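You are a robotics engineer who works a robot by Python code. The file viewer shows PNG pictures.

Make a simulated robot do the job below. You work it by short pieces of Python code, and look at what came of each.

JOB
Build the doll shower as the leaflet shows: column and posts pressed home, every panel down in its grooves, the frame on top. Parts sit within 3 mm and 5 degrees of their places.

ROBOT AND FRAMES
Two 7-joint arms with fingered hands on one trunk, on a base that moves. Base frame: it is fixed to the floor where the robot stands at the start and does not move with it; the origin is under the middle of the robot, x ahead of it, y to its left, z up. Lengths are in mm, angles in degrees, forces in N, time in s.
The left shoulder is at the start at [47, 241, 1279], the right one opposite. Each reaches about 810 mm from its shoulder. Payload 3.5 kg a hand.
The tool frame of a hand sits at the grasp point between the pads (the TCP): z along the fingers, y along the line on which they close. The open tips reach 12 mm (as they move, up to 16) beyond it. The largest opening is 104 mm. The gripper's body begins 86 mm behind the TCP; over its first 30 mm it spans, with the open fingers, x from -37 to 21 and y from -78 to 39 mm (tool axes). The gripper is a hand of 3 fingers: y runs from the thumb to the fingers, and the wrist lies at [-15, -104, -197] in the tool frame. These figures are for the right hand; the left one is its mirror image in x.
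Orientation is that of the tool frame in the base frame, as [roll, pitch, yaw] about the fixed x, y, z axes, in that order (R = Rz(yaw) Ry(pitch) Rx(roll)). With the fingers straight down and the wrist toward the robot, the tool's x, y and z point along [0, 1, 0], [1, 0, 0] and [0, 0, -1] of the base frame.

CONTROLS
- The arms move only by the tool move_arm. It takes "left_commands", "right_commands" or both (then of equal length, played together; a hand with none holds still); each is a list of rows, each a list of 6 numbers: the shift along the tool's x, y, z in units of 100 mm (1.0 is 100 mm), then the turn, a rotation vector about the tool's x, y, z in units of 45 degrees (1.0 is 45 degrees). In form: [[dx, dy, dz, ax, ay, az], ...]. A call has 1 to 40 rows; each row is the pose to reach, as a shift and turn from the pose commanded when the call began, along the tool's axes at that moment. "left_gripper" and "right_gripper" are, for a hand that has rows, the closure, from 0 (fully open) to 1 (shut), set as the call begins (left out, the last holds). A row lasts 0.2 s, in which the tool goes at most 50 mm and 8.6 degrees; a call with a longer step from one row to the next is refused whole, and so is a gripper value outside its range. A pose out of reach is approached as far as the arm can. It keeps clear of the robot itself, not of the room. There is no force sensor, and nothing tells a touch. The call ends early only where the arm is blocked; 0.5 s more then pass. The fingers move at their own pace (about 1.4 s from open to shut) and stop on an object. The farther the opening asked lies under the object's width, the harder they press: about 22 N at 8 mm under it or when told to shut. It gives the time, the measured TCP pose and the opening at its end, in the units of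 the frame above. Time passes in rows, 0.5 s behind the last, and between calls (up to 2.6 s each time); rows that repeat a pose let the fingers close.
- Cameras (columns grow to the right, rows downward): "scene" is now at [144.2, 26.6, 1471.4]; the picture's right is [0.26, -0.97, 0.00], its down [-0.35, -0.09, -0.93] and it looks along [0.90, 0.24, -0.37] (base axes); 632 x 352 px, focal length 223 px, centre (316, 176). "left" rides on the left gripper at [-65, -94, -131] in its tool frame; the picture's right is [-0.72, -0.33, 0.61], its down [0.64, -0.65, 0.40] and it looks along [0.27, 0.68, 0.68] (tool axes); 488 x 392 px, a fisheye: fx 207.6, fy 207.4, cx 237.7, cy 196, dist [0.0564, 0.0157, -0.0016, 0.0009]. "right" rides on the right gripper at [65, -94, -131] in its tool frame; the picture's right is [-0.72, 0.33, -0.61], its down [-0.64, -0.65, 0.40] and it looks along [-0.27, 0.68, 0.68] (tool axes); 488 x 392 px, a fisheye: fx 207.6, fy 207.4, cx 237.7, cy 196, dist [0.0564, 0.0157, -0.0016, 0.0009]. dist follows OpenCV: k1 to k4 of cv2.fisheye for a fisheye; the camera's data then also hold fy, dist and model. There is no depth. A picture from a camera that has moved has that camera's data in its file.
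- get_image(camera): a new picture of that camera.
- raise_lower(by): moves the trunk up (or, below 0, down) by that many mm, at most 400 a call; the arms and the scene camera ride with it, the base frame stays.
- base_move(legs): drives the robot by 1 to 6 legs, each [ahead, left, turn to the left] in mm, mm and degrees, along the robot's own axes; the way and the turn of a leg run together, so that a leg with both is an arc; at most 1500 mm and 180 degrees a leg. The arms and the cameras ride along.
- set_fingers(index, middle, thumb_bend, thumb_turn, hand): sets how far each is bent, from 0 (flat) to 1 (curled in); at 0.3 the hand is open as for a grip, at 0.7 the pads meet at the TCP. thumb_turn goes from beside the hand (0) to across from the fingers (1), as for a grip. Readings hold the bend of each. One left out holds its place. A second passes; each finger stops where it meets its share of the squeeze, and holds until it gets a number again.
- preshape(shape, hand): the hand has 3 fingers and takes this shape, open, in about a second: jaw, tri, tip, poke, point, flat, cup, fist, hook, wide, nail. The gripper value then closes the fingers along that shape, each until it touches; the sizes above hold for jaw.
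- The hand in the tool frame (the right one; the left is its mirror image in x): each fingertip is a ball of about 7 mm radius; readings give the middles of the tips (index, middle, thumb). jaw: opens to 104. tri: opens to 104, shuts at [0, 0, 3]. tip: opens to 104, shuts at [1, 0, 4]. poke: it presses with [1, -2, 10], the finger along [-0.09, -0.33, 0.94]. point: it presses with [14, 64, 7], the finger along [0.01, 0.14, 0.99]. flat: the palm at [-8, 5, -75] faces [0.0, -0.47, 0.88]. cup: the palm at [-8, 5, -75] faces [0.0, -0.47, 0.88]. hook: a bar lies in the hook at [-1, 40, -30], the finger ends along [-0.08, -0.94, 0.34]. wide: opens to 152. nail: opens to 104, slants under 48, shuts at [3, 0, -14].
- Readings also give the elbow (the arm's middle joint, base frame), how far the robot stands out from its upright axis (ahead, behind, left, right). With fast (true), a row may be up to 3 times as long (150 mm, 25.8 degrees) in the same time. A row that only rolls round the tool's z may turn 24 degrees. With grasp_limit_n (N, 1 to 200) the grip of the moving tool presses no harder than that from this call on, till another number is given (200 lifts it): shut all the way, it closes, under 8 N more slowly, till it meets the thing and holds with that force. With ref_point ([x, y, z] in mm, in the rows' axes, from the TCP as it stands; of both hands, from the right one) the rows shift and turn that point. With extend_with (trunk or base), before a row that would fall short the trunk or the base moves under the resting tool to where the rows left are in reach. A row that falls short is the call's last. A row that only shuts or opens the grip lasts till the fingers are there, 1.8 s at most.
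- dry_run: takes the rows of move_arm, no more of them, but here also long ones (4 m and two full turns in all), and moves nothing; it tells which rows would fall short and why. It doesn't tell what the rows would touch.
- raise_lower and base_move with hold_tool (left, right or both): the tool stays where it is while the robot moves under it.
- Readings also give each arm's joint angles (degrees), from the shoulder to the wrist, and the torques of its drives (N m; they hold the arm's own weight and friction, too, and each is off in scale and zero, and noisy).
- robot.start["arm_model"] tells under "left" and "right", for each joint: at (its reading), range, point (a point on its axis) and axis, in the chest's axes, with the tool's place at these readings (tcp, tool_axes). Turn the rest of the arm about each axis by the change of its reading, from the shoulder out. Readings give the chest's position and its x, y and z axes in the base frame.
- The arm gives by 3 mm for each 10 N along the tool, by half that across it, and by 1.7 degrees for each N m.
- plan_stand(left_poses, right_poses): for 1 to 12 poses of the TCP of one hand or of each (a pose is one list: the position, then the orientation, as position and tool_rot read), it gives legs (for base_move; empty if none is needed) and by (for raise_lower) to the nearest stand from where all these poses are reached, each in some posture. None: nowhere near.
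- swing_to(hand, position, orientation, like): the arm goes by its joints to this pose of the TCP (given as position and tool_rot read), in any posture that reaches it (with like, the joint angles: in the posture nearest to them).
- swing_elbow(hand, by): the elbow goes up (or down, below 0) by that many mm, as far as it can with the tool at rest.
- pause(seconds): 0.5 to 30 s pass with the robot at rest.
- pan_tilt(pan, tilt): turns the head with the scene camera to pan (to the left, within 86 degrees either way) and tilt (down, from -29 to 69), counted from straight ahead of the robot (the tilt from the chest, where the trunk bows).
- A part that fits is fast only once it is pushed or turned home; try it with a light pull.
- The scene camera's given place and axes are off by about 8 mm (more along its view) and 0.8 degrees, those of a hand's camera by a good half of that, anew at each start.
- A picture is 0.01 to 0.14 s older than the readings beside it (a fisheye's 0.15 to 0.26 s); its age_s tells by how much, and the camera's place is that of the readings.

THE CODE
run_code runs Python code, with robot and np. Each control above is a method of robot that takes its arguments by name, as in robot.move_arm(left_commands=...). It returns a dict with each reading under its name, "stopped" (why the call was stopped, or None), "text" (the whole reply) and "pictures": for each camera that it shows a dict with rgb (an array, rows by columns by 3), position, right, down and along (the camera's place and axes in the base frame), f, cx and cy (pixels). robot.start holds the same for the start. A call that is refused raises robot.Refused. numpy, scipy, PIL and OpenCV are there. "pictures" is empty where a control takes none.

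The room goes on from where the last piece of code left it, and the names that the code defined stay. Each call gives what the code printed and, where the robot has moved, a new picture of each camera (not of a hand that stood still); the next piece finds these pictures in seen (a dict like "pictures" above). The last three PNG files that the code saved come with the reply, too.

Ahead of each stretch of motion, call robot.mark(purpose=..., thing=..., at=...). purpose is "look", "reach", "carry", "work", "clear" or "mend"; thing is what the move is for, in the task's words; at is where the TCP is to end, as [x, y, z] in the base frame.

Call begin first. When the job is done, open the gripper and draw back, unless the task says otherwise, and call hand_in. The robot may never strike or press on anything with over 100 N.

Request:
begin()

```text
The code runs in /workdir/runs/start0.
clock: 0.0
left_position: [441.8, 337.7, 1041.6]
left_tool_rot: [180.0, -0.1, 90.0]
left_gripper_width: 103.5
left_shape: jaw
left_bend: [0.3, 0.3, 0.3, 0.97]
left_fingertips: [[-5.9, 57.7, 3.4], [11.0, 59.1, 4.1], [0.5, -58.5, 2.2]]
left_joint angles: [19.6, 50.1, -3.7, 126.3, 43.4, -91.1, 29.2]
left_joint torques: [8.05, 6.45, 4.3, 2.25, -0.21, 0.39, 0.16]
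left_elbow: [125.3, 471.6, 1099.0]
right_position: [428.3, -73.9, 1111.4]
right_tool_rot: [179.9, -0.1, 90.0]
right_gripper_width: 103.7
right_shape: jaw
right_bend: [0.3, 0.3, 0.3, 0.97]
right_fingertips: [[6.2, 58.4, 2.7], [-11.0, 59.2, 3.8], [-0.2, -59.7, 3.0]]
right_joint angles: [73.9, 24.6, -62.9, 125.5, -136.1, 113.0, -101.9]
right_joint torques: [10.37, 0.03, 5.19, 1.14, -0.54, -0.24, 0.12]
right_elbow: [319.0, -343.7, 1194.3]
trunk travel left (down, up): [-375.0, 379.0]
robot x, y, heading: [-0.0, -1.3, -0.2]
stands out: [518.0, 240.0, 548.0, 411.0]
chest position: [26.9, 0.3, 1281.0]
chest axes: [[0.9972, 0.0, -0.0753], [0.0, 1.0, 0.0], [0.0753, 0.0, 0.9972]]
head pan, tilt: [15.0, 21.4]
at 0 s; pictures: scene, right, left
```

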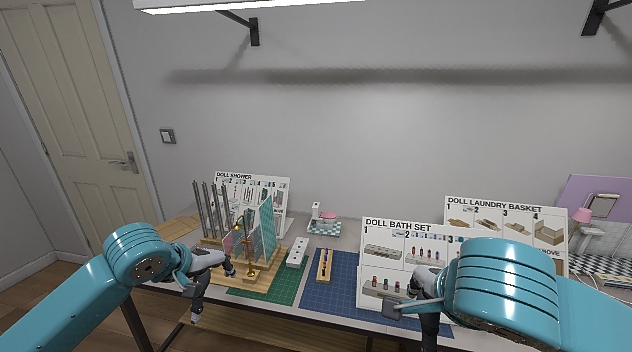

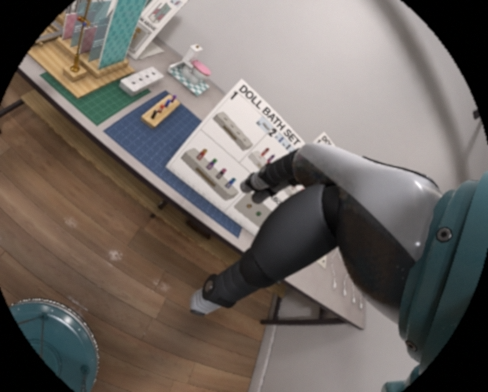

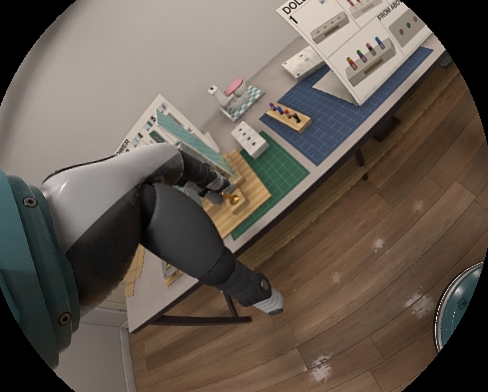

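```python
import numpy as np, cv2
from PIL import Image
print(robot.start.keys())
for k,v in robot.start['pictures'].items():
    print(k,{a:(b if a!='rgb' else b.shape) for a,b in v.items()})
print(robot.start['arm_model'])
def crop(p,box,s,name):
    im=Image.fromarray(p['rgb']).crop(box)
    im=im.resize((int(im.width*s),int(im.height*s)),Image.BICUBIC); im.save(name)
crop(robot.start['pictures']['scene'],(160,150,360,330),6,'a.png')
crop(robot.start['pictures']['right'],(0,0,240,160),5,'b.png')
```

```text
dict_keys(['stopped', 'text', 'clock', 'left_position', 'left_tool_rot', 'left_gripper_width', 'left_shape', 'left_bend', 'left_fingertips', 'left_joint angles', 'left_joint torques', 'left_elbow', 'right_position', 'right_tool_rot', 'right_gripper_width', 'right_shape', 'right_bend', 'right_fingertips', 'right_joint angles', 'right_joint torques', 'right_elbow', 'trunk travel left (down, up)', 'robot x, y, heading', 'stands out', 'chest position', 'chest axes', 'head pan, tilt', 'pictures', 'arm_model'])
scene {'position': array([ 144.2,   26.6, 1471.4]), 'right': array([ 0.2587, -0.966 ,  0.    ]), 'down': array([-0.3528, -0.0945, -0.9309]), 'along': array([ 0.8992,  0.2409, -0.3652]), 'f': 223.1, 'cx': 316.0, 'cy': 176.0, 'age_s': 0.036, 'rgb': (352, 632, 3)}
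right {'position': array([ 334.9,   -9.6, 1242.6]), 'right': array([ 0.3263, -0.7192,  0.6135]), 'down': array([-0.6532, -0.6407, -0.4036]), 'along': array([ 0.6833, -0.269 , -0.6788]), 'f': 207.6, 'cx': 237.7, 'cy': 196.0, 'fy': 207.4, 'dist': array([ 0.0564,  0.0157, -0.0016,  0.0009]), 'model': 'fisheye', 'age_s': 0.259, 'rgb': (392, 488, 3)}
left {'position': array([ 349. ,  271.3, 1172.4]), 'right': array([-0.3256, -0.7202, -0.6126]), 'down': array([-0.6522,  0.6401, -0.4059]), 'along': array([ 0.6845,  0.2674, -0.6782]), 'f': 207.6, 'cx': 237.7, 'cy': 196.0, 'fy': 207.4, 'dist': array([ 0.0564,  0.0157, -0.0016,  0.0009]), 'model': 'fisheye', 'age_s': 0.21, 'rgb': (392, 488, 3)}
{'left': {'at': [19.6, 50.09, -3.72, 126.34, 43.41, -91.06, 29.23], 'range': [[-66.0, 170.0], [-23.0, 147.0], [-147.0, 147.0], [2.0, 144.0], [-164.0, 164.0], [-115.0, 115.0], [-172.0, 172.0]], 'point': [[20.0, 173.5, 0.0], [20.0, 240.5, 0.0], [39.5, 309.9, -54.7], [112.4, 470.7, -174.0], [191.0, 444.2, -130.5], [312.7, 351.8, -18.8], [349.0, 351.8, -60.1]], 'axis': [[0.0, -1.0, 0.0], [0.9421, 0.0, 0.3354], [-0.2152, -0.767, 0.6044], [0.1957, -0.6402, -0.7428], [-0.6432, 0.488, -0.5901], [-0.3666, -0.8728, -0.3223], [-0.6602, 0.0, 0.7511]], 'slides': [False, False, False, False, False, False, False], 'tcp': [431.7, 336.7, -207.7], 'tool_axes': [[-0.0001, 1.0, -0.0001], [0.9972, 0.0001, 0.0753], [0.0753, -0.0001, -0.9972]]}, 'right': {'at': [73.86, 24.64, -62.9, 125.53, -136.05, 112.95, -101.93], 'range': [[-66.0, 170.0], [-23.0, 147.0], [-147.0, 147.0], [2.0, 144.0], [-164.0, 164.0], [-115.0, 115.0], [-172.0, 172.0]], 'point': [[20.0, -173.5, 0.0], [20.0, -240.5, 0.0], [99.0, -278.2, -22.9], [297.2, -343.0, -66.6], [315.5, -259.0, -29.6], [293.9, -88.5, 49.7], [330.2, -88.5, 8.4]], 'axis': [[0.0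, -1.0, 0.0], [-0.278, 0.0, -0.9606], [0.8731, -0.417, -0.2527], [0.0651, -0.414, 0.9079], [-0.1141, 0.9008, 0.4189], [-0.7349, 0.2073, -0.6458], [0.6601, 0.0, -0.7512]], 'slides': [False, False, False, False, False, False, False], 'tcp': [412.9, -73.4, -139.1], 'tool_axes': [[0.0004, 1.0, 0.0004], [0.9972, -0.0004, 0.0751], [0.0751, 0.0003, -0.9972]]}}
at 0 s; pictures: a.png, b.png
```

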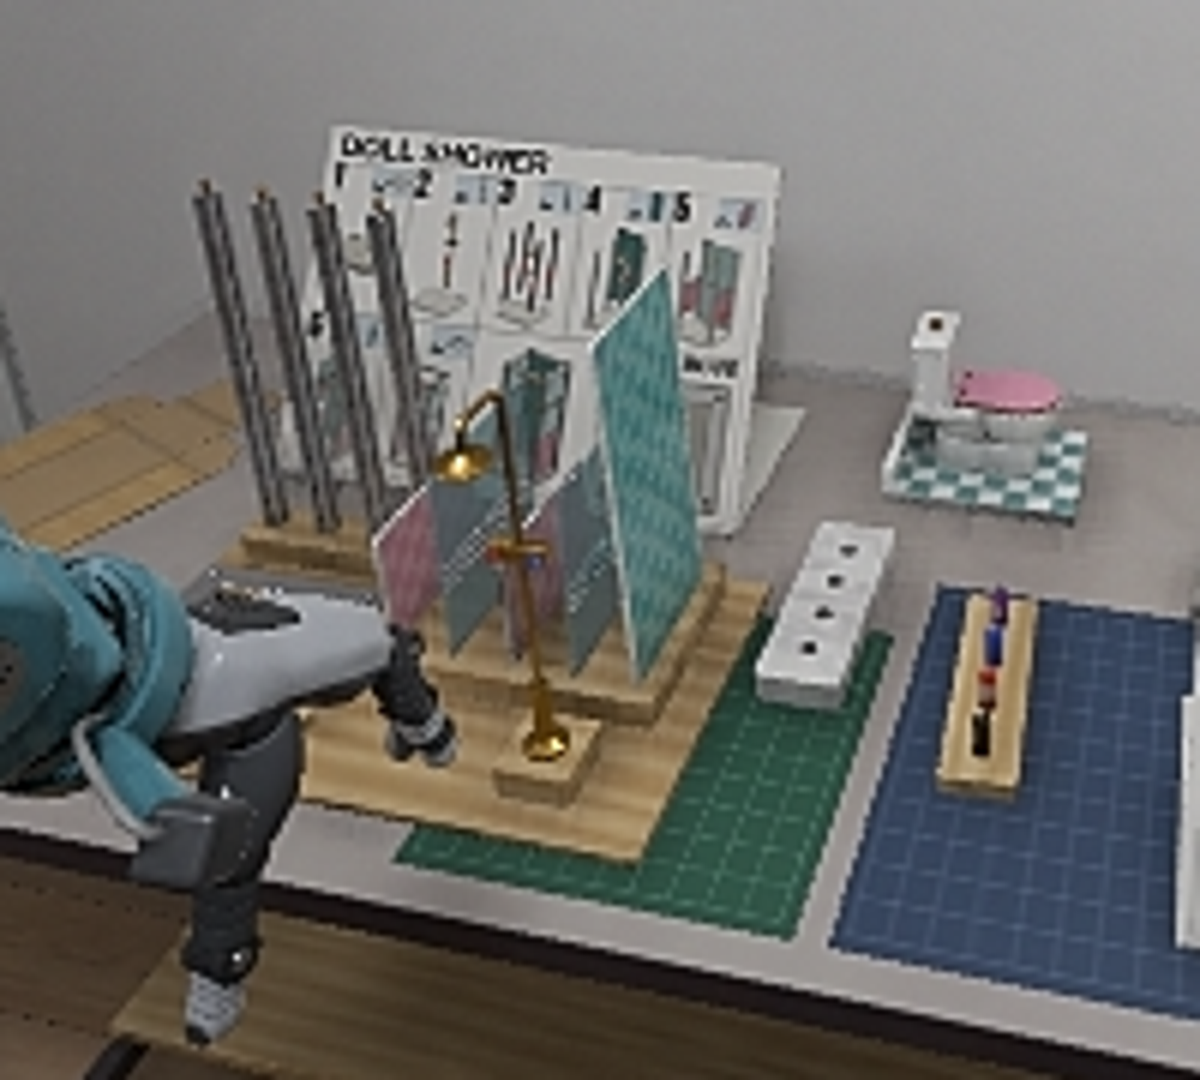

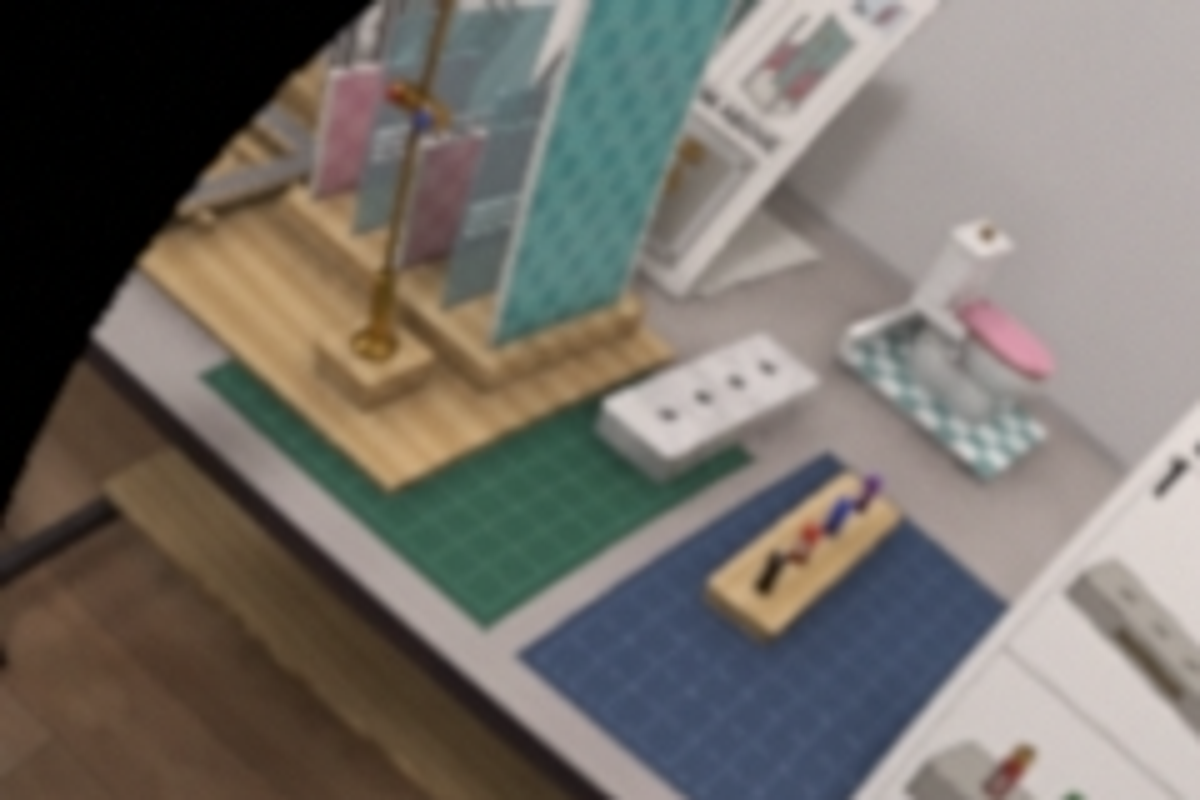

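```python
lib = r'''
import numpy as np, cv2
from PIL import Image, ImageDraw
from scipy.spatial.transform import Rotation as Rot
def ray(p,u,v):
    if 'dist' in p:
        K=np.array([[p['f'],0,p['cx']],[0,p['fy'],p['cy']],[0,0,1.]])
        x=(u-p['cx'])/p['f']; y=(v-p['cy'])/p['fy']; td=np.hypot(x,y); th=td; k=p['dist']
        for i in range(30):
            f=th*(1+k[0]*th**2+k[1]*th**4+k[2]*th**6+k[3]*th**8)-td
            th-=f/(1+3*k[0]*th**2+5*k[1]*th**4+7*k[2]*th**6+9*k[3]*th**8)
        s=np.sin(th)/max(td,1e-9); d=np.array([x*s,y*s,np.cos(th)])
    else:
        d=np.array([(u-p['cx'])/p['f'],(v-p['cy'])/p['f'],1.])
    d=d[0]*np.array(p['right'])+d[1]*np.array(p['down'])+d[2]*np.array(p['along'])
    return np.array(p['position'],float),d/np.linalg.norm(d)
def proj(p,X):
    X=np.asarray(X,float); D=X-np.array(p['position'])
    x=D@np.array(p['right']); y=D@np.array(p['down']); z=D@np.array(p['along'])
    if 'dist' in p:
        r=np.hypot(x,y); th=np.arctan2(r,z); k=p['dist']
        td=th*(1+k[0]*th**2+k[1]*th**4+k[2]*th**6+k[3]*th**8); r=np.maximum(r,1e-9)
        return np.stack([p['cx']+p['f']*td*x/r,p['cy']+p['fy']*td*y/r],-1)
    return np.stack([p['cx']+p['f']*x/z,p['cy']+p['f']*y/z],-1)
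def tri(obs):
    A=np.zeros((3,3)); b=np.zeros(3); rs=[]
    for p,u,v in obs:
        o,d=ray(p,u,v); M=np.eye(3)-np.outer(d,d); A+=M; b+=M@o; rs.append((o,M))
    X=np.linalg.solve(A,b)
    return X,[round(float(np.linalg.norm(M@(X-o))),1) for o,M in rs]
def onz(p,u,v,z):
    o,d=ray(p,u,v); return o+d*(z-o[2])/d[2]
def crop(p,box,s,name,grid=None,marks=None,lines=None):
    rgb=p['rgb'] if isinstance(p,dict) else p
    im=Image.fromarray(rgb).crop(box)
    im=im.resize((int(im.width*s),int(im.height*s)),Image.BICUBIC)
    d=ImageDraw.Draw(im)
    f=lambda u,v:((u-box[0]+.5)*s,(v-box[1]+.5)*s)
    if grid:
        for u in range((box[0]//grid+1)*grid,box[2],grid):
            x,_=f(u,0); d.line([x,0,x,10],fill=(255,0,0)); d.text((x+2,10),str(u),fill=(255,0,0))
        for v in range((box[1]//grid+1)*grid,box[3],grid):
            _,y=f(0,v); d.line([0,y,10,y],fill=(255,0,0)); d.text((12,y-5),str(v),fill=(255,0,0))
    if marks is not None:
        for m in marks:
            x,y=f(*proj(p,m)); d.line([x-4,y,x+4,y],fill=(255,0,0)); d.line([x,y-4,x,y+4],fill=(255,0,0))
    if lines is not None:
        for a,b in lines:
            P=proj(p,np.linspace(a,b,12)); d.line([f(*q) for q in P],fill=(255,0,0))
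    im.save(name)
def RR(rpy): return Rot.from_euler('xyz',rpy,degrees=True).as_matrix()
def RPY(R): return Rot.from_matrix(R).as_euler('xyz',degrees=True)
'''
open('lib.py','w').write(lib); exec(lib)
np.set_printoptions(precision=1,suppress=True)
S=robot.start['pictures']
def sc(x,y): return (S['scene'],160+x/6-.5,150+y/6-.5)
def rc(x,y): return (S['right'],x/5-.5,y/5-.5)
for n,a,b in [('board corner',(640,860),(390,490)),('green corner',(792,938),(485,628)),('green l',(395,860),(203,377)),('blue corner',(832,942),(520,656)),('colbase',(545,742),(372,343)),('toilet knob',(935,323),(987,233)),('panel bot',(638,680),(495,342)),('leaf',(735,535),(680,297))]:
    print(n,tri([sc(*a),rc(*b)]))
```

```text
board corner (array([656.8, 345.1, 803.1]), [1.6, 1.6])
green corner (array([637.8, 243.3, 797.2]), [0.9, 0.9])
green l (array([636.3, 498.2, 782.9]), [0.1, 0.1])
blue corner (array([645.8, 222.9, 789.7]), [1.7, 1.7])
colbase (array([707.4, 434.4, 821.5]), [1.0, 1.0])
toilet knob (array([1136.4,  296.3,  915.1]), [0.4, 0.4])
panel bot (array([776.6, 405.4, 817.3]), [0.2, 0.2])
leaf (array([969.1, 418.7, 791.9]), [0.1, 0.1])
at 0 s; pictures: none, as the robot has not moved
```

```python
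p=S['scene']
for n,u,v,z in [('wall corner',55,258,0),('left wall',0,290,0),('table front l',130,290,790),('table front',290,320,790),('table front r',400,345,790),('post1 bot',205.5,237,825),('post4 bot',230,240,825),('leaf r',282,238.5,790)]:
    print(n,onz(p,u,v,z))
p=S['left']
for n,u,v,z in [('table corner',130,333,790),('edge',300,192,790),('edge',440,55,790),('foot',250,320,0),('base',437,325,200)]:
    print(n,onz(p,u,v,z))
crop(S['left'],(100,60,340,360),4,'a.png')
```

```text
wall corner [1115.4 2806.3    0. ]
left wall [ 761.  2757.9    0. ]
table front l [552.  835.3 790. ]
table front [596.6 232.9 790. ]
table front r [608.5 -97.2 790. ]
post1 bot [847.8 750.  825. ]
post4 bot [858.1 625.9 825. ]
leaf r [972.5 420.3 790. ]
table corner [ 572.2 1049.1  790. ]
edge [614.9 286.  790. ]
edge [ 632.7 -231.   790. ]
foot [ 622.1 1036.6    0. ]
base [138.5 179.4 200. ]
at 0 s; pictures: a.png
```

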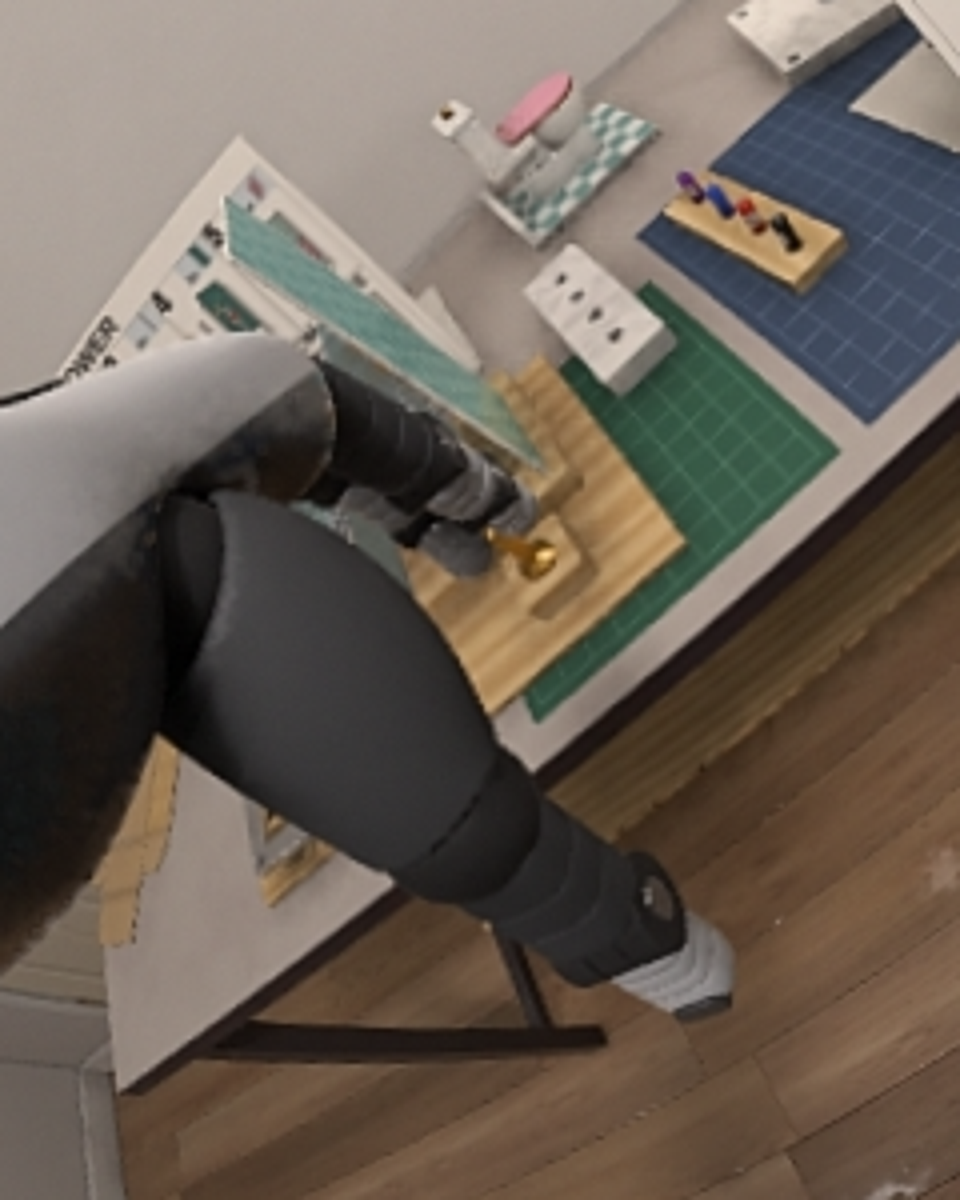

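```python
robot.mark(purpose="reach",thing="doll shower kit",at=[560,790,1042])
r=robot.base_move(legs=[[120,450,0]])
print(r['text'])
robot.mark(purpose="look",thing="doll shower kit and leaflet",at=[560,790,1042])
r=robot.pan_tilt(pan=12,tilt=38)
print(r['text'])
P1=robot.get_image(camera='scene')['pictures']['scene']
crop(P1,(180,60,440,300),5,'a.png',grid=20)
```

```text
clock: 3.1
left_position: [563.5, 788.0, 1041.9]
left_tool_rot: [-180.0, 0.1, 89.8]
left_gripper_width: 103.5
left_shape: jaw
left_bend: [0.3, 0.3, 0.3, 0.97]
left_fingertips: [[-5.9, 57.7, 3.4], [11.0, 59.1, 4.1], [0.5, -58.5, 2.2]]
left_joint angles: [19.6, 50.1, -3.7, 126.3, 43.4, -91.1, 29.2]
left_joint torques: [8.32, 6.42, 4.41, 2.17, -0.17, 0.46, 0.14]
left_elbow: [249.0, 924.9, 1098.1]
right_position: [548.6, 379.1, 1110.4]
right_tool_rot: [180.0, 0.0, 89.8]
right_gripper_width: 103.7
right_shape: jaw
right_bend: [0.3, 0.3, 0.3, 0.97]
right_fingertips: [[6.2, 58.4, 2.7], [-11.0, 59.2, 3.8], [-0.2, -59.7, 3.0]]
right_joint angles: [73.9, 24.6, -62.9, 125.5, -136.0, 112.9, -101.9]
right_joint torques: [10.27, 0.08, 5.15, 1.01, -0.54, -0.19, 0.13]
right_elbow: [436.2, 109.6, 1190.8]
trunk travel left (down, up): [-375.0, 379.0]
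robot x, y, heading: [118.7, 455.6, -0.2]
stands out: [518.0, 240.0, 548.0, 410.0]
chest position: [147.0, 452.9, 1280.7]
chest axes: [[0.9972, -0.0031, -0.0752], [0.0031, 1.0, -0.0004], [0.0752, 0.0002, 0.9972]]
head pan, tilt: [15.0, 21.4]
clock: 4.3
left_position: [563.8, 787.9, 1042.1]
left_tool_rot: [-180.0, 0.1, 89.8]
left_gripper_width: 103.5
left_shape: jaw
left_bend: [0.3, 0.3, 0.3, 0.97]
left_fingertips: [[-5.9, 57.7, 3.4], [11.0, 59.1, 4.1], [0.5, -58.5, 2.2]]
left_joint angles: [19.6, 50.1, -3.7, 126.3, 43.4, -91.1, 29.2]
left_joint torques: [8.0, 6.39, 4.11, 2.2, -0.2, 0.38, 0.15]
left_elbow: [249.0, 924.9, 1098.1]
right_position: [548.8, 379.0, 1110.3]
right_tool_rot: [180.0, 0.0, 89.8]
right_gripper_width: 103.7
right_shape: jaw
right_bend: [0.3, 0.3, 0.3, 0.97]
right_fingertips: [[6.2, 58.4, 2.7], [-11.0, 59.2, 3.8], [-0.2, -59.7, 3.0]]
right_joint angles: [73.9, 24.6, -62.9, 125.5, -136.0, 113.0, -101.9]
right_joint torques: [10.33, -0.05, 5.14, 1.35, -0.57, -0.24, 0.1]
right_elbow: [436.2, 109.6, 1190.8]
trunk travel left (down, up): [-375.0, 379.0]
robot x, y, heading: [118.8, 456.0, -0.2]
stands out: [518.0, 240.0, 548.0, 411.0]
chest position: [147.2, 452.8, 1280.7]
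chest axes: [[0.9972, -0.0031, -0.0753], [0.0032, 1.0, 0.0], [0.0753, -0.0002, 0.9972]]
head pan, tilt: [12.0, 38.0]
at 4 s; pictures: scene, right, left, a.png
```

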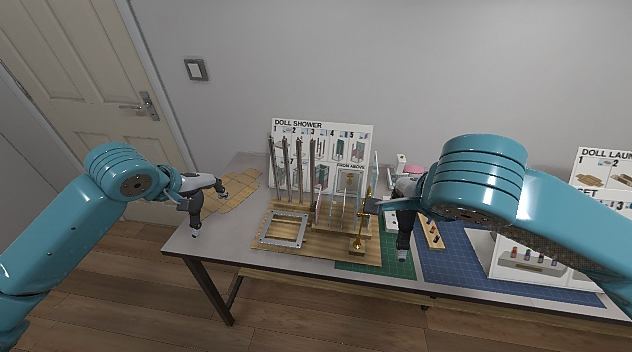

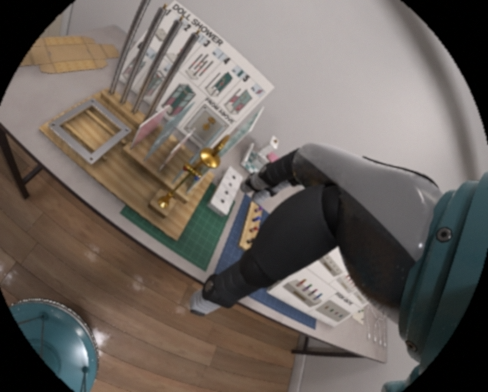

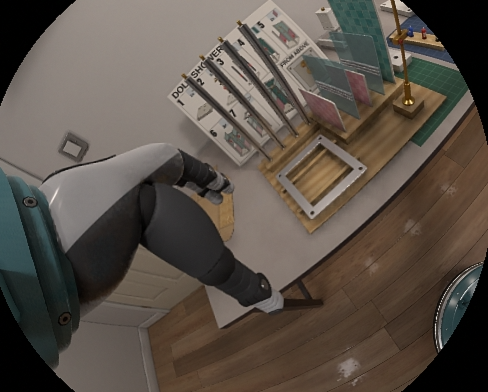

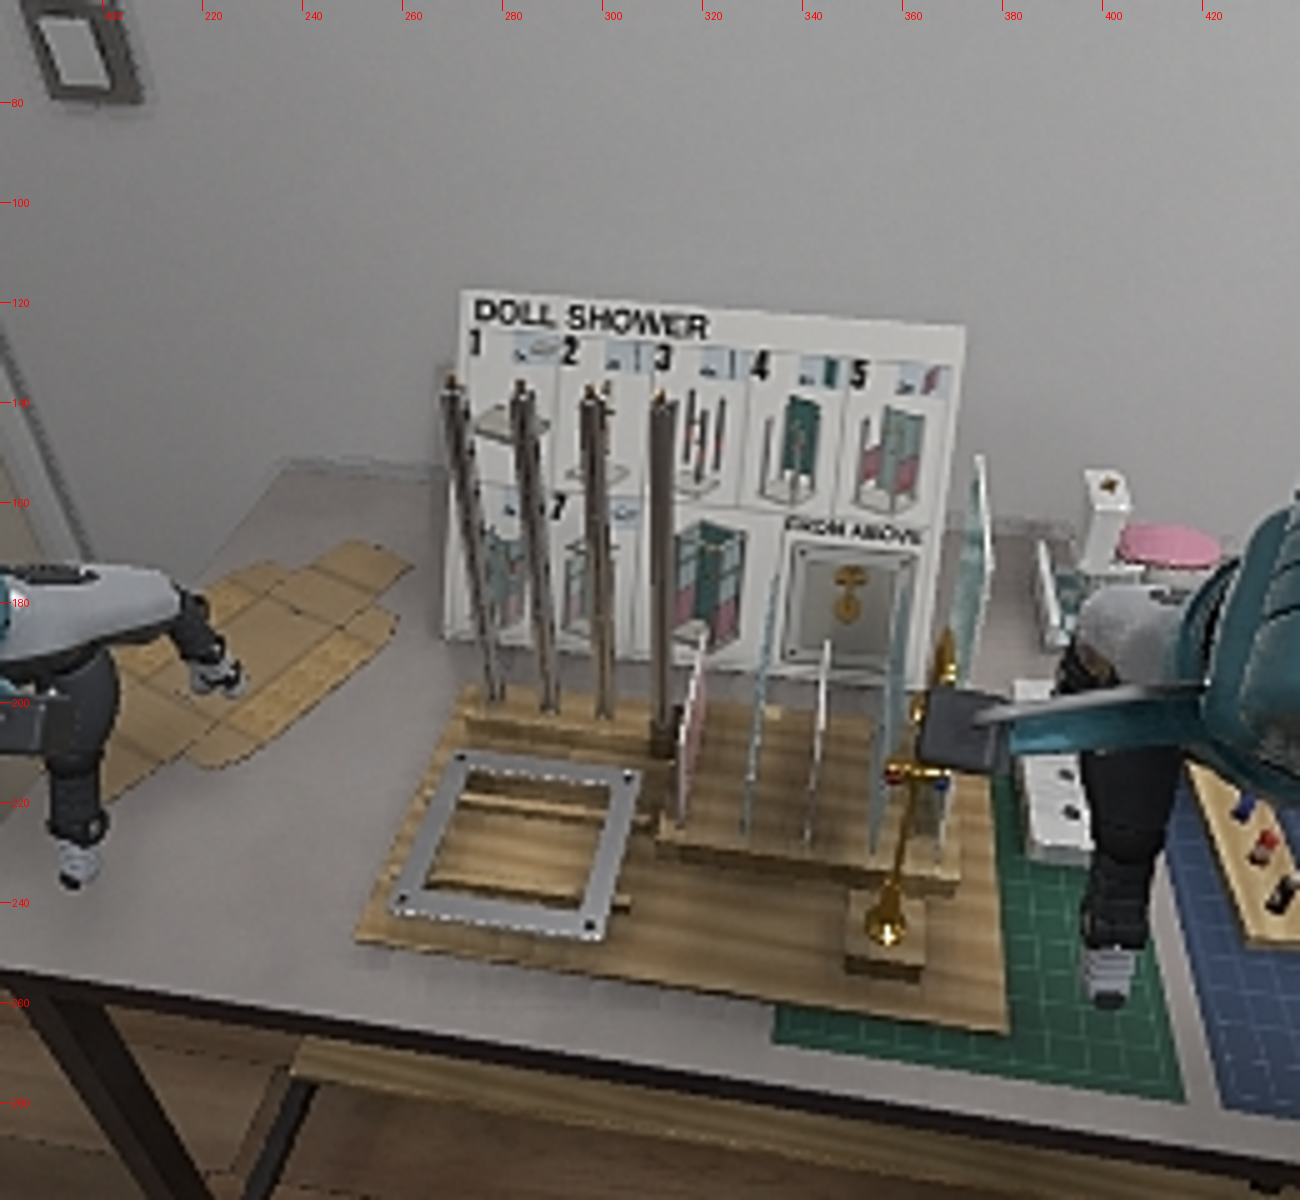

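```python
V1=dict(seen)
crop(S['left'],(250,0,450,120),6,'a.png',grid=20)
crop(V1['scene'],(400,130,632,320),5,'b.png',grid=20)
crop(S['scene'],(330,160,632,352),4,'c.png',grid=20)
print(onz(S['left'],305,62,810))
```

```text
[981.  -21.5 810. ]
at 4 s; pictures: a.png, b.png, c.png
```

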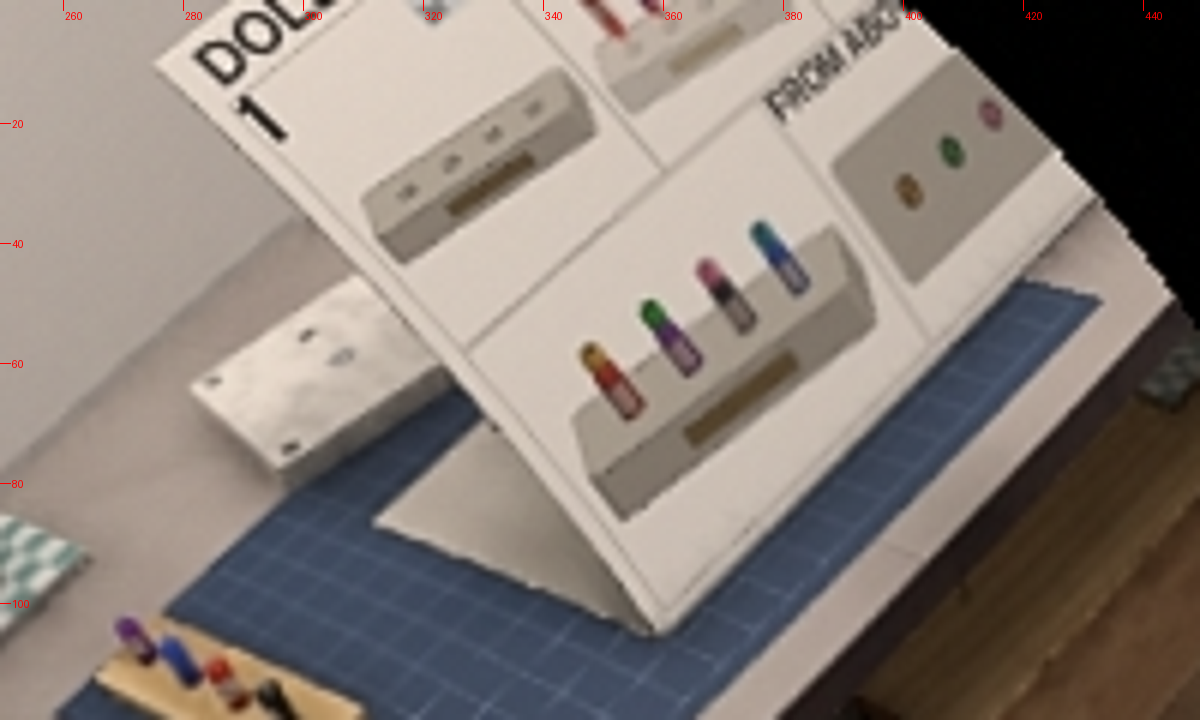

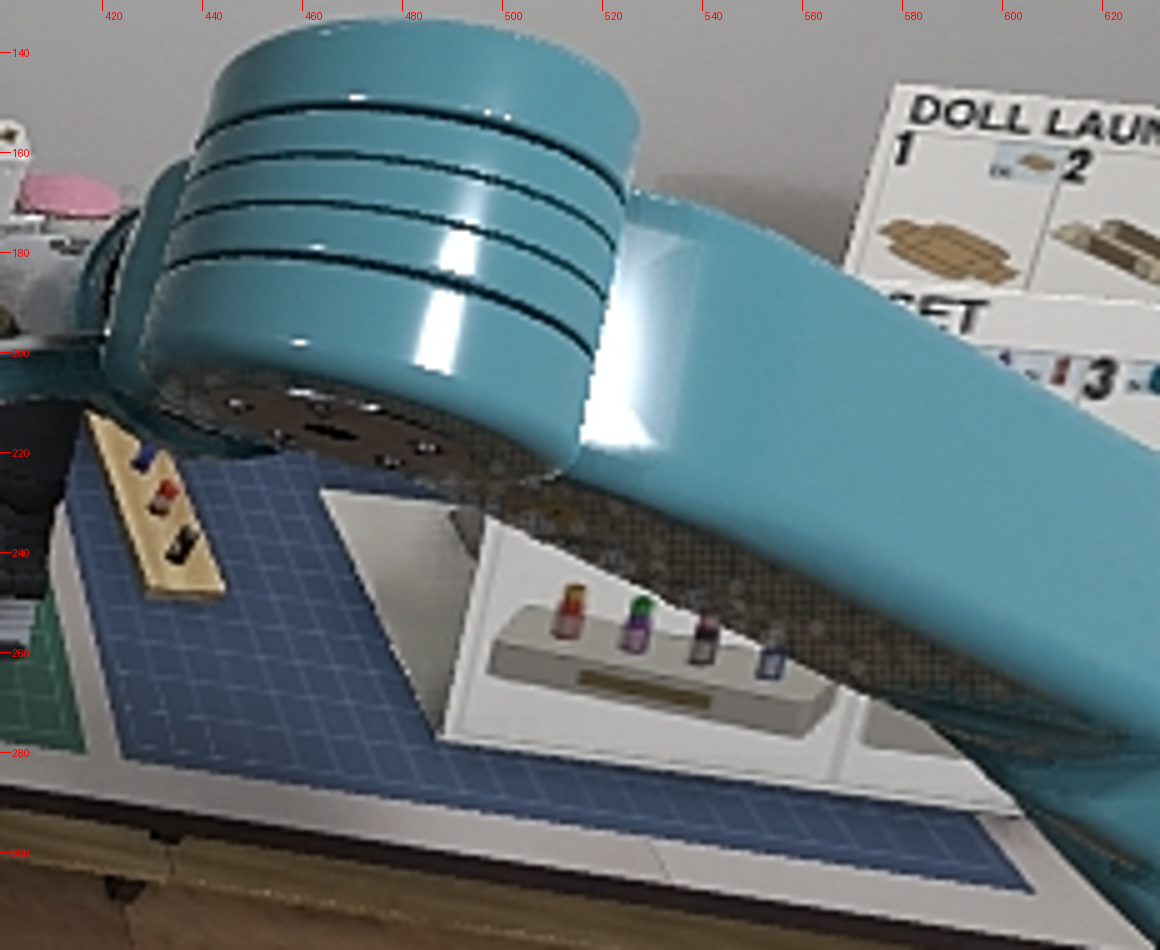

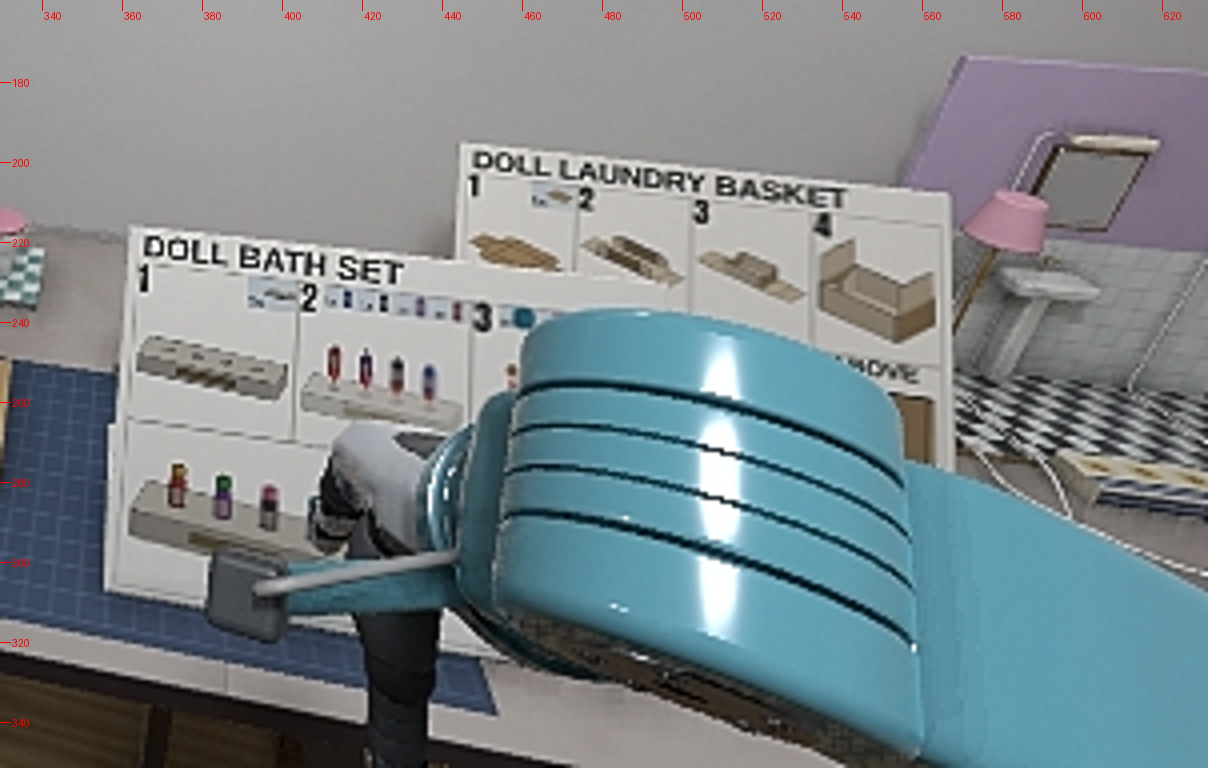

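```python
crop(V1['left'],(160,0,340,180),7,'a.png',grid=20)
crop(V1['left'],(270,0,470,240),5,'b.png',grid=20)
crop(V1['right'],(30,0,290,250),5,'c.png',grid=20)
a=robot.get_image(camera='left')['pictures']['left']; b=robot.get_image(camera='left')['pictures']['left']
print(np.abs(a['rgb'].astype(int)-b['rgb']).mean(), np.abs(a['rgb'].astype(int)-V1['left']['rgb']).mean(), a['position'],b['position'])
```

```text
5.394334783093566 0.8288098026095684 [ 470.   724.8 1172.6] [ 470.   724.8 1172.6]
at 4 s; pictures: a.png, b.png, c.png
```

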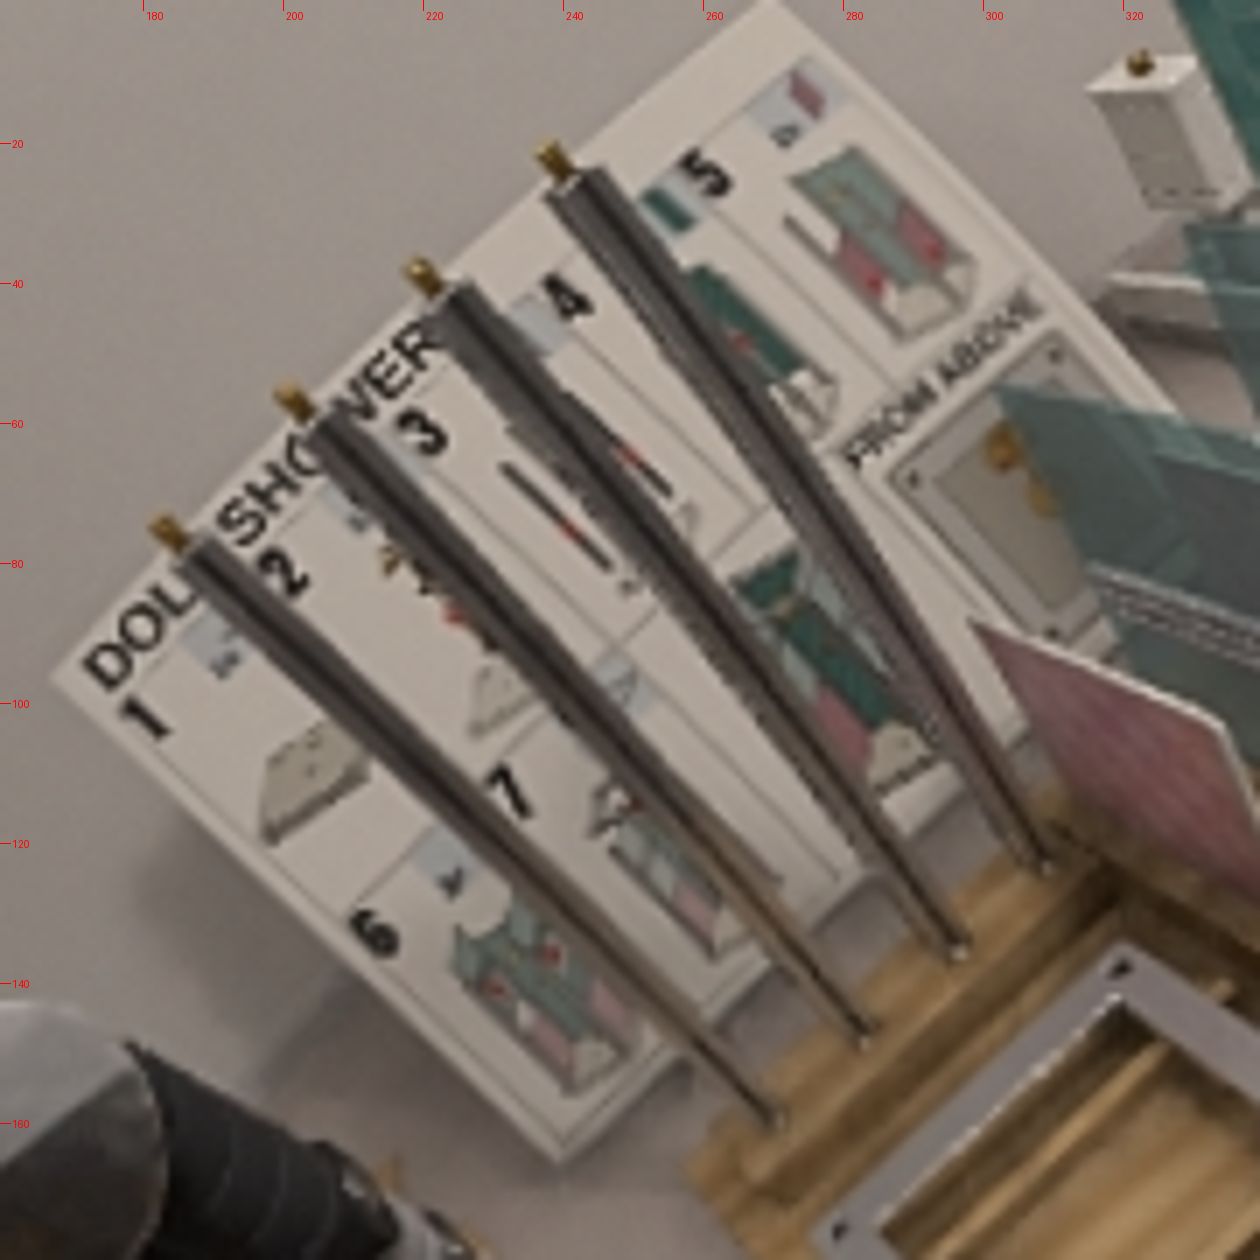

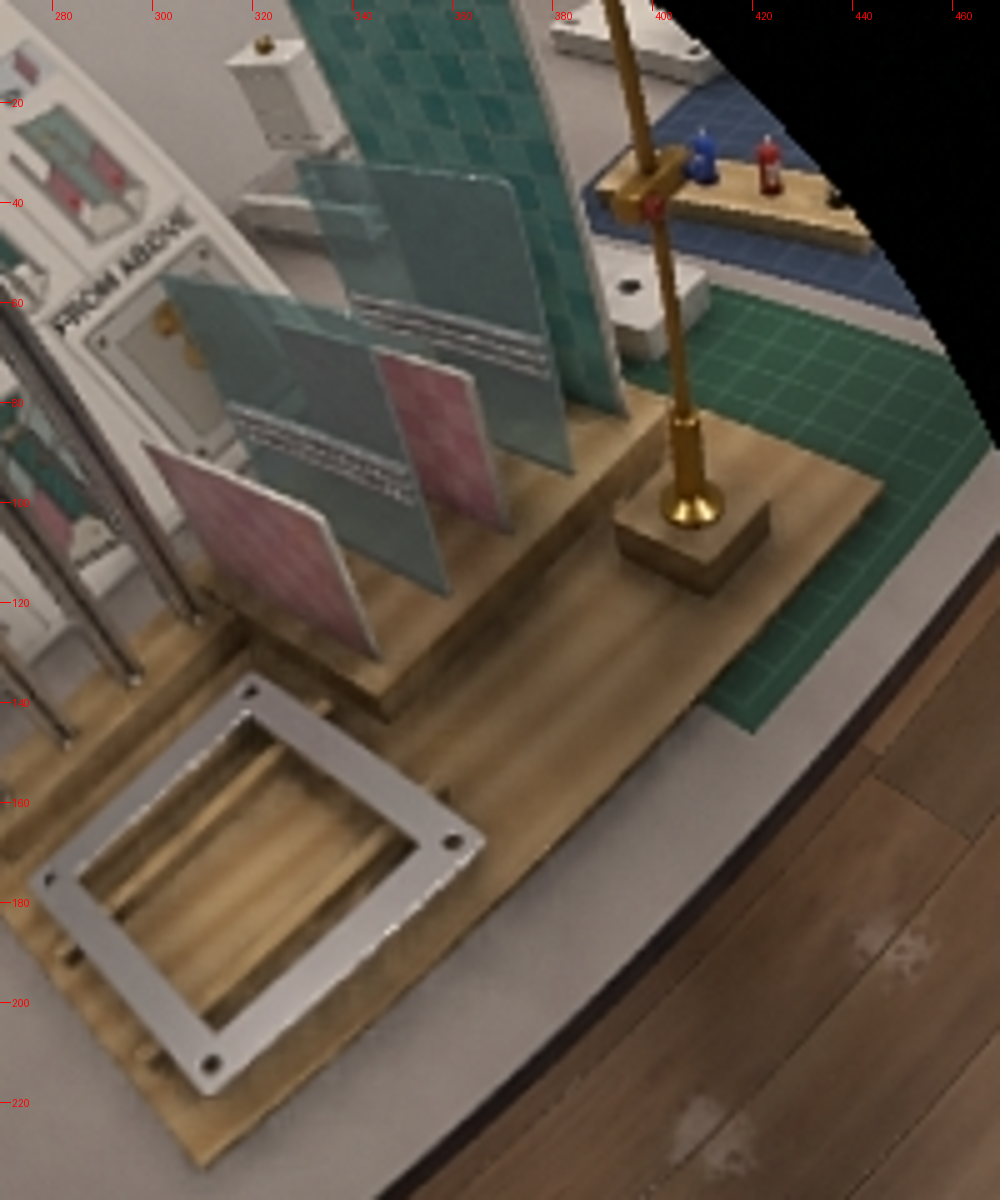

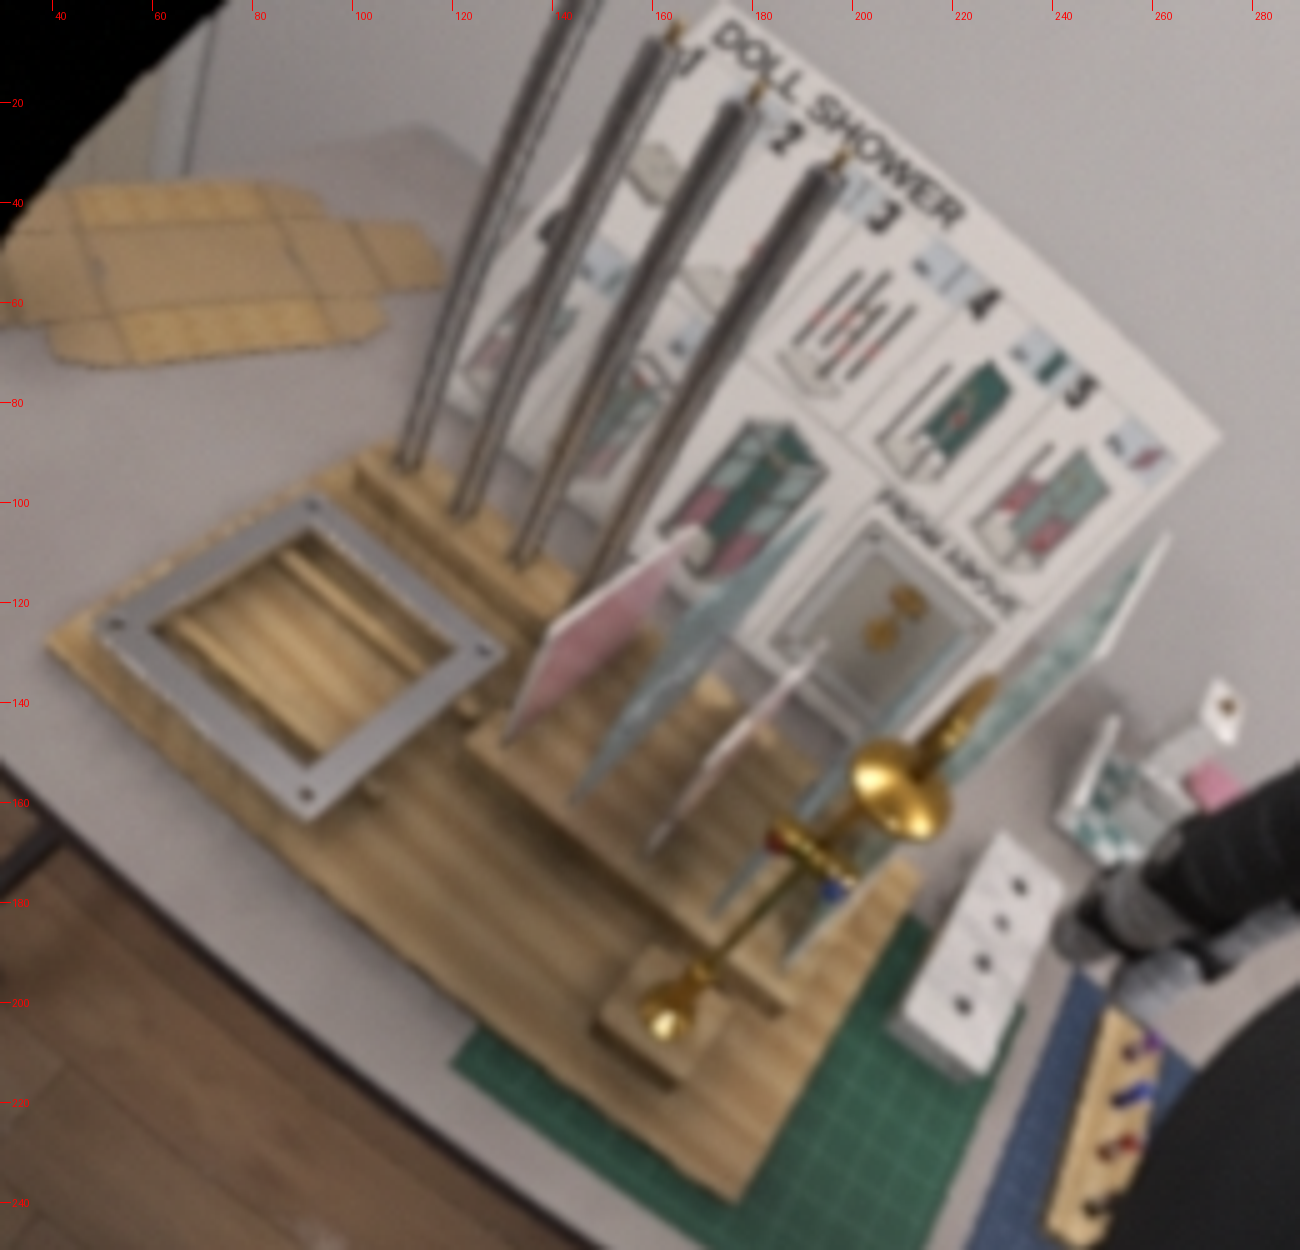

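```python
def C(p,box,s): return lambda x,y:(p,box[0]+x/s-.5,box[1]+y/s-.5)
la=C(V1['left'],(160,0),7); lb=C(V1['left'],(270,0),5); rc1=C(V1['right'],(30,0),5); s1=C(P1,(180,60),5)
ls0=C(S['left'],(100,60),4); lt0=C(S['left'],(250,0),6)
F={
'pin1':[la(163,522),s1(451,378),sc(206,183)],
'pin2':[la(288,390),rc1(676,25),s1(521,383),sc(262,190)],
'pin3':[la(418,265),rc1(762,85),s1(592,388),sc(320,195)],
'pin4':[la(550,150),rc1(845,150),s1(660,393),sc(380,200)],
'fBL':[lb(50,878),rc1(312,506),s1(461,758)],
'fBR':[lb(251,691),rc1(484,651),s1(628,777)],
'fFR':[lb(453,841),rc1(306,795),s1(589,925)],
'fFL':[lb(210,1063),rc1(117,623),s1(402,899)],
'bFL':[lb(205,1168),rc1(45,642),s1(356,940),ls0(272,905)],
'bFR':[lb(885,487),rc1(737,1203),s1(1008,1033),sc(640,860),rc(390,490),ls0(686,545)],
'col':[lb(692,508),rc1(665,1015),s1(886,928),sc(545,742),rc(372,343),ls0(537,560)],
'p1tb':[lb(145,443),rc1(700,527),s1(703,635)],
'p1tf':[lb(325,512),rc1(550,630),s1(683,735),sc(375,540),rc(330,70)],
'p1bf':[lb(378,660),rc1(508,745),s1(682,825),rc(315,197)],
'g1tb':[lb(160,275),rc1(825,510)],
'g1bf':[lb(450,597),rc1(572,805),s1(745,835),sc(452,655),rc(358,235)],
'p2tf':[lb(472,375),rc1(712,765),rc(420,140)],
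'p2bf':[lb(510,533),rc1(650,852),s1(807,843),rc(405,268)],
'g2bf':[lb(573,475),rc1(712,915),s1(873,853),sc(573,678),rc(447,308)],
'ttb':[rc1(1168,535),s1(980,455),sc(665,270),ls0(222,198)],
'ttf':[rc1(1100,660),s1(990,565),sc(594,345),ls0(229,255)],
'tbf':[lb(628,415),rc1(785,965),s1(940,860),sc(638,680),rc(495,342)],
'greenL':[lb(752,735),rc1(450,1062),s1(773,1042),sc(395,860),rc(203,377),ls0(536,722)],
'greenR':[s1(1185,1100),sc(792,938),rc(485,628),ls0(838,452)],
'knob':[lb(264,45),rc1(1227,706),s1(1108,485),sc(935,323),rc(987,233),ls0(446,114)],
'head':[rc1(900,790),sc(461,463)],
'red':[lb(655,208),rc1(775,842),s1(893,776),sc(495,557),rc(395,97)],
'blue':[rc1(830,890),s1(941,783),sc(535,561),rc(421,120)],
'leafTL':[la(50,680),s1(461,291),sc(333,127),rc1(722,0)],
'leafTR':[s1(965,326),sc(781,167),rc1(1224,436),ls0(240,137)],
'leafBL':[la(563,1163),s1(443,638)],
'trayFL':[lb(697,50),lt0(290,447)],
'trayBL':[lb(572,27),lt0(213,381)],
}
for k,o in F.items(): print(k,*tri(o))
```

```text
pin1 [ 847.5  744.2 1109.5] [7.5, 2.9, 4.6]
pin2 [ 850.6  699.7 1108.1] [6.0, 2.2, 3.8, 4.7]
pin3 [ 854.   655.1 1108. ] [6.3, 1.5, 3.5, 4.7]
pin4 [ 857.4  611.4 1107.4] [7.1, 1.0, 3.8, 4.4]
fBL [785.9 749.9 824.7] [2.4, 2.1, 4.4]
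fBR [793.2 625.  822.7] [3.2, 1.8, 4.9]
fFR [667.9 619.7 821.5] [1.5, 1.8, 2.9]
fFL [662.1 744.7 823.6] [1.3, 1.5, 2.5]
bFL [646.  775.7 789. ] [3.5, 3.8, 4.2, 4.5]
bFR [663.3 350.  792.3] [3.3, 1.0, 4.4, 3.1, 2.5, 5.9]
col [706.2 431.8 819.9] [3.4, 3.0, 2.8, 3.9, 2.6, 7.1]
p1tb [873.1 583.3 904.8] [3.5, 2.9, 3.0]
p1tf [755.7 577.1 911.5] [4.9, 2.9, 6.8, 1.0, 0.6]
p1bf [759.1 577.5 822.6] [4.2, 1.7, 3.5, 1.7]
g1tb [876.5 533.7 960.7] [1.7, 1.7]
g1bf [760.1 533.3 821.2] [4.8, 2.2, 3.8, 2.8, 3.3]
p2tf [759.1 488.3 907.7] [2.8, 1.4, 2.9]
p2bf [766.2 489.1 819.8] [5.8, 1.5, 2.1, 2.9]
g2bf [765.  445.  819.5] [4.8, 1.1, 3.1, 1.9, 3.4]
ttb [ 886.7  412.6 1069.5] [1.9, 4.2, 5.0, 5.0]
ttf [ 773.8  405.9 1068.8] [5.6, 2.8, 6.4, 4.6]
tbf [768.  400.5 822.4] [6.0, 1.4, 1.9, 2.9, 2.5]
greenL [632.6 492.7 786.6] [3.3, 1.7, 2.8, 2.4, 1.2, 5.6]
greenR [643.7 245.9 789.4] [4.2, 0.8, 2.2, 4.8]
knob [1098.4  282.1  929. ] [6.0, 3.3, 5.7, 8.0, 1.3, 7.8]
head [ 659.9  428.3 1059.9] [1.8, 1.8]
red [699.3 444.1 967.2] [4.2, 1.7, 4.0, 1.1, 1.3]
blue [699.2 418.4 969.2] [3.0, 3.0, 1.3, 1.3]
leafTL [1085.7  833.3 1057.5] [8.9, 4.6, 6.6, 2.5]
leafTR [1123.4  419.9 1049.1] [3.7, 7.8, 2.9, 7.9]
leafBL [921.2 819.9 815.5] [4.3, 4.3]
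trayFL [966.7  29.6 799.5] [1.4, 1.4]
trayBL [1096.     0.5  795.2] [2.9, 2.9]
at 4 s; pictures: none, as the robot has not moved
```

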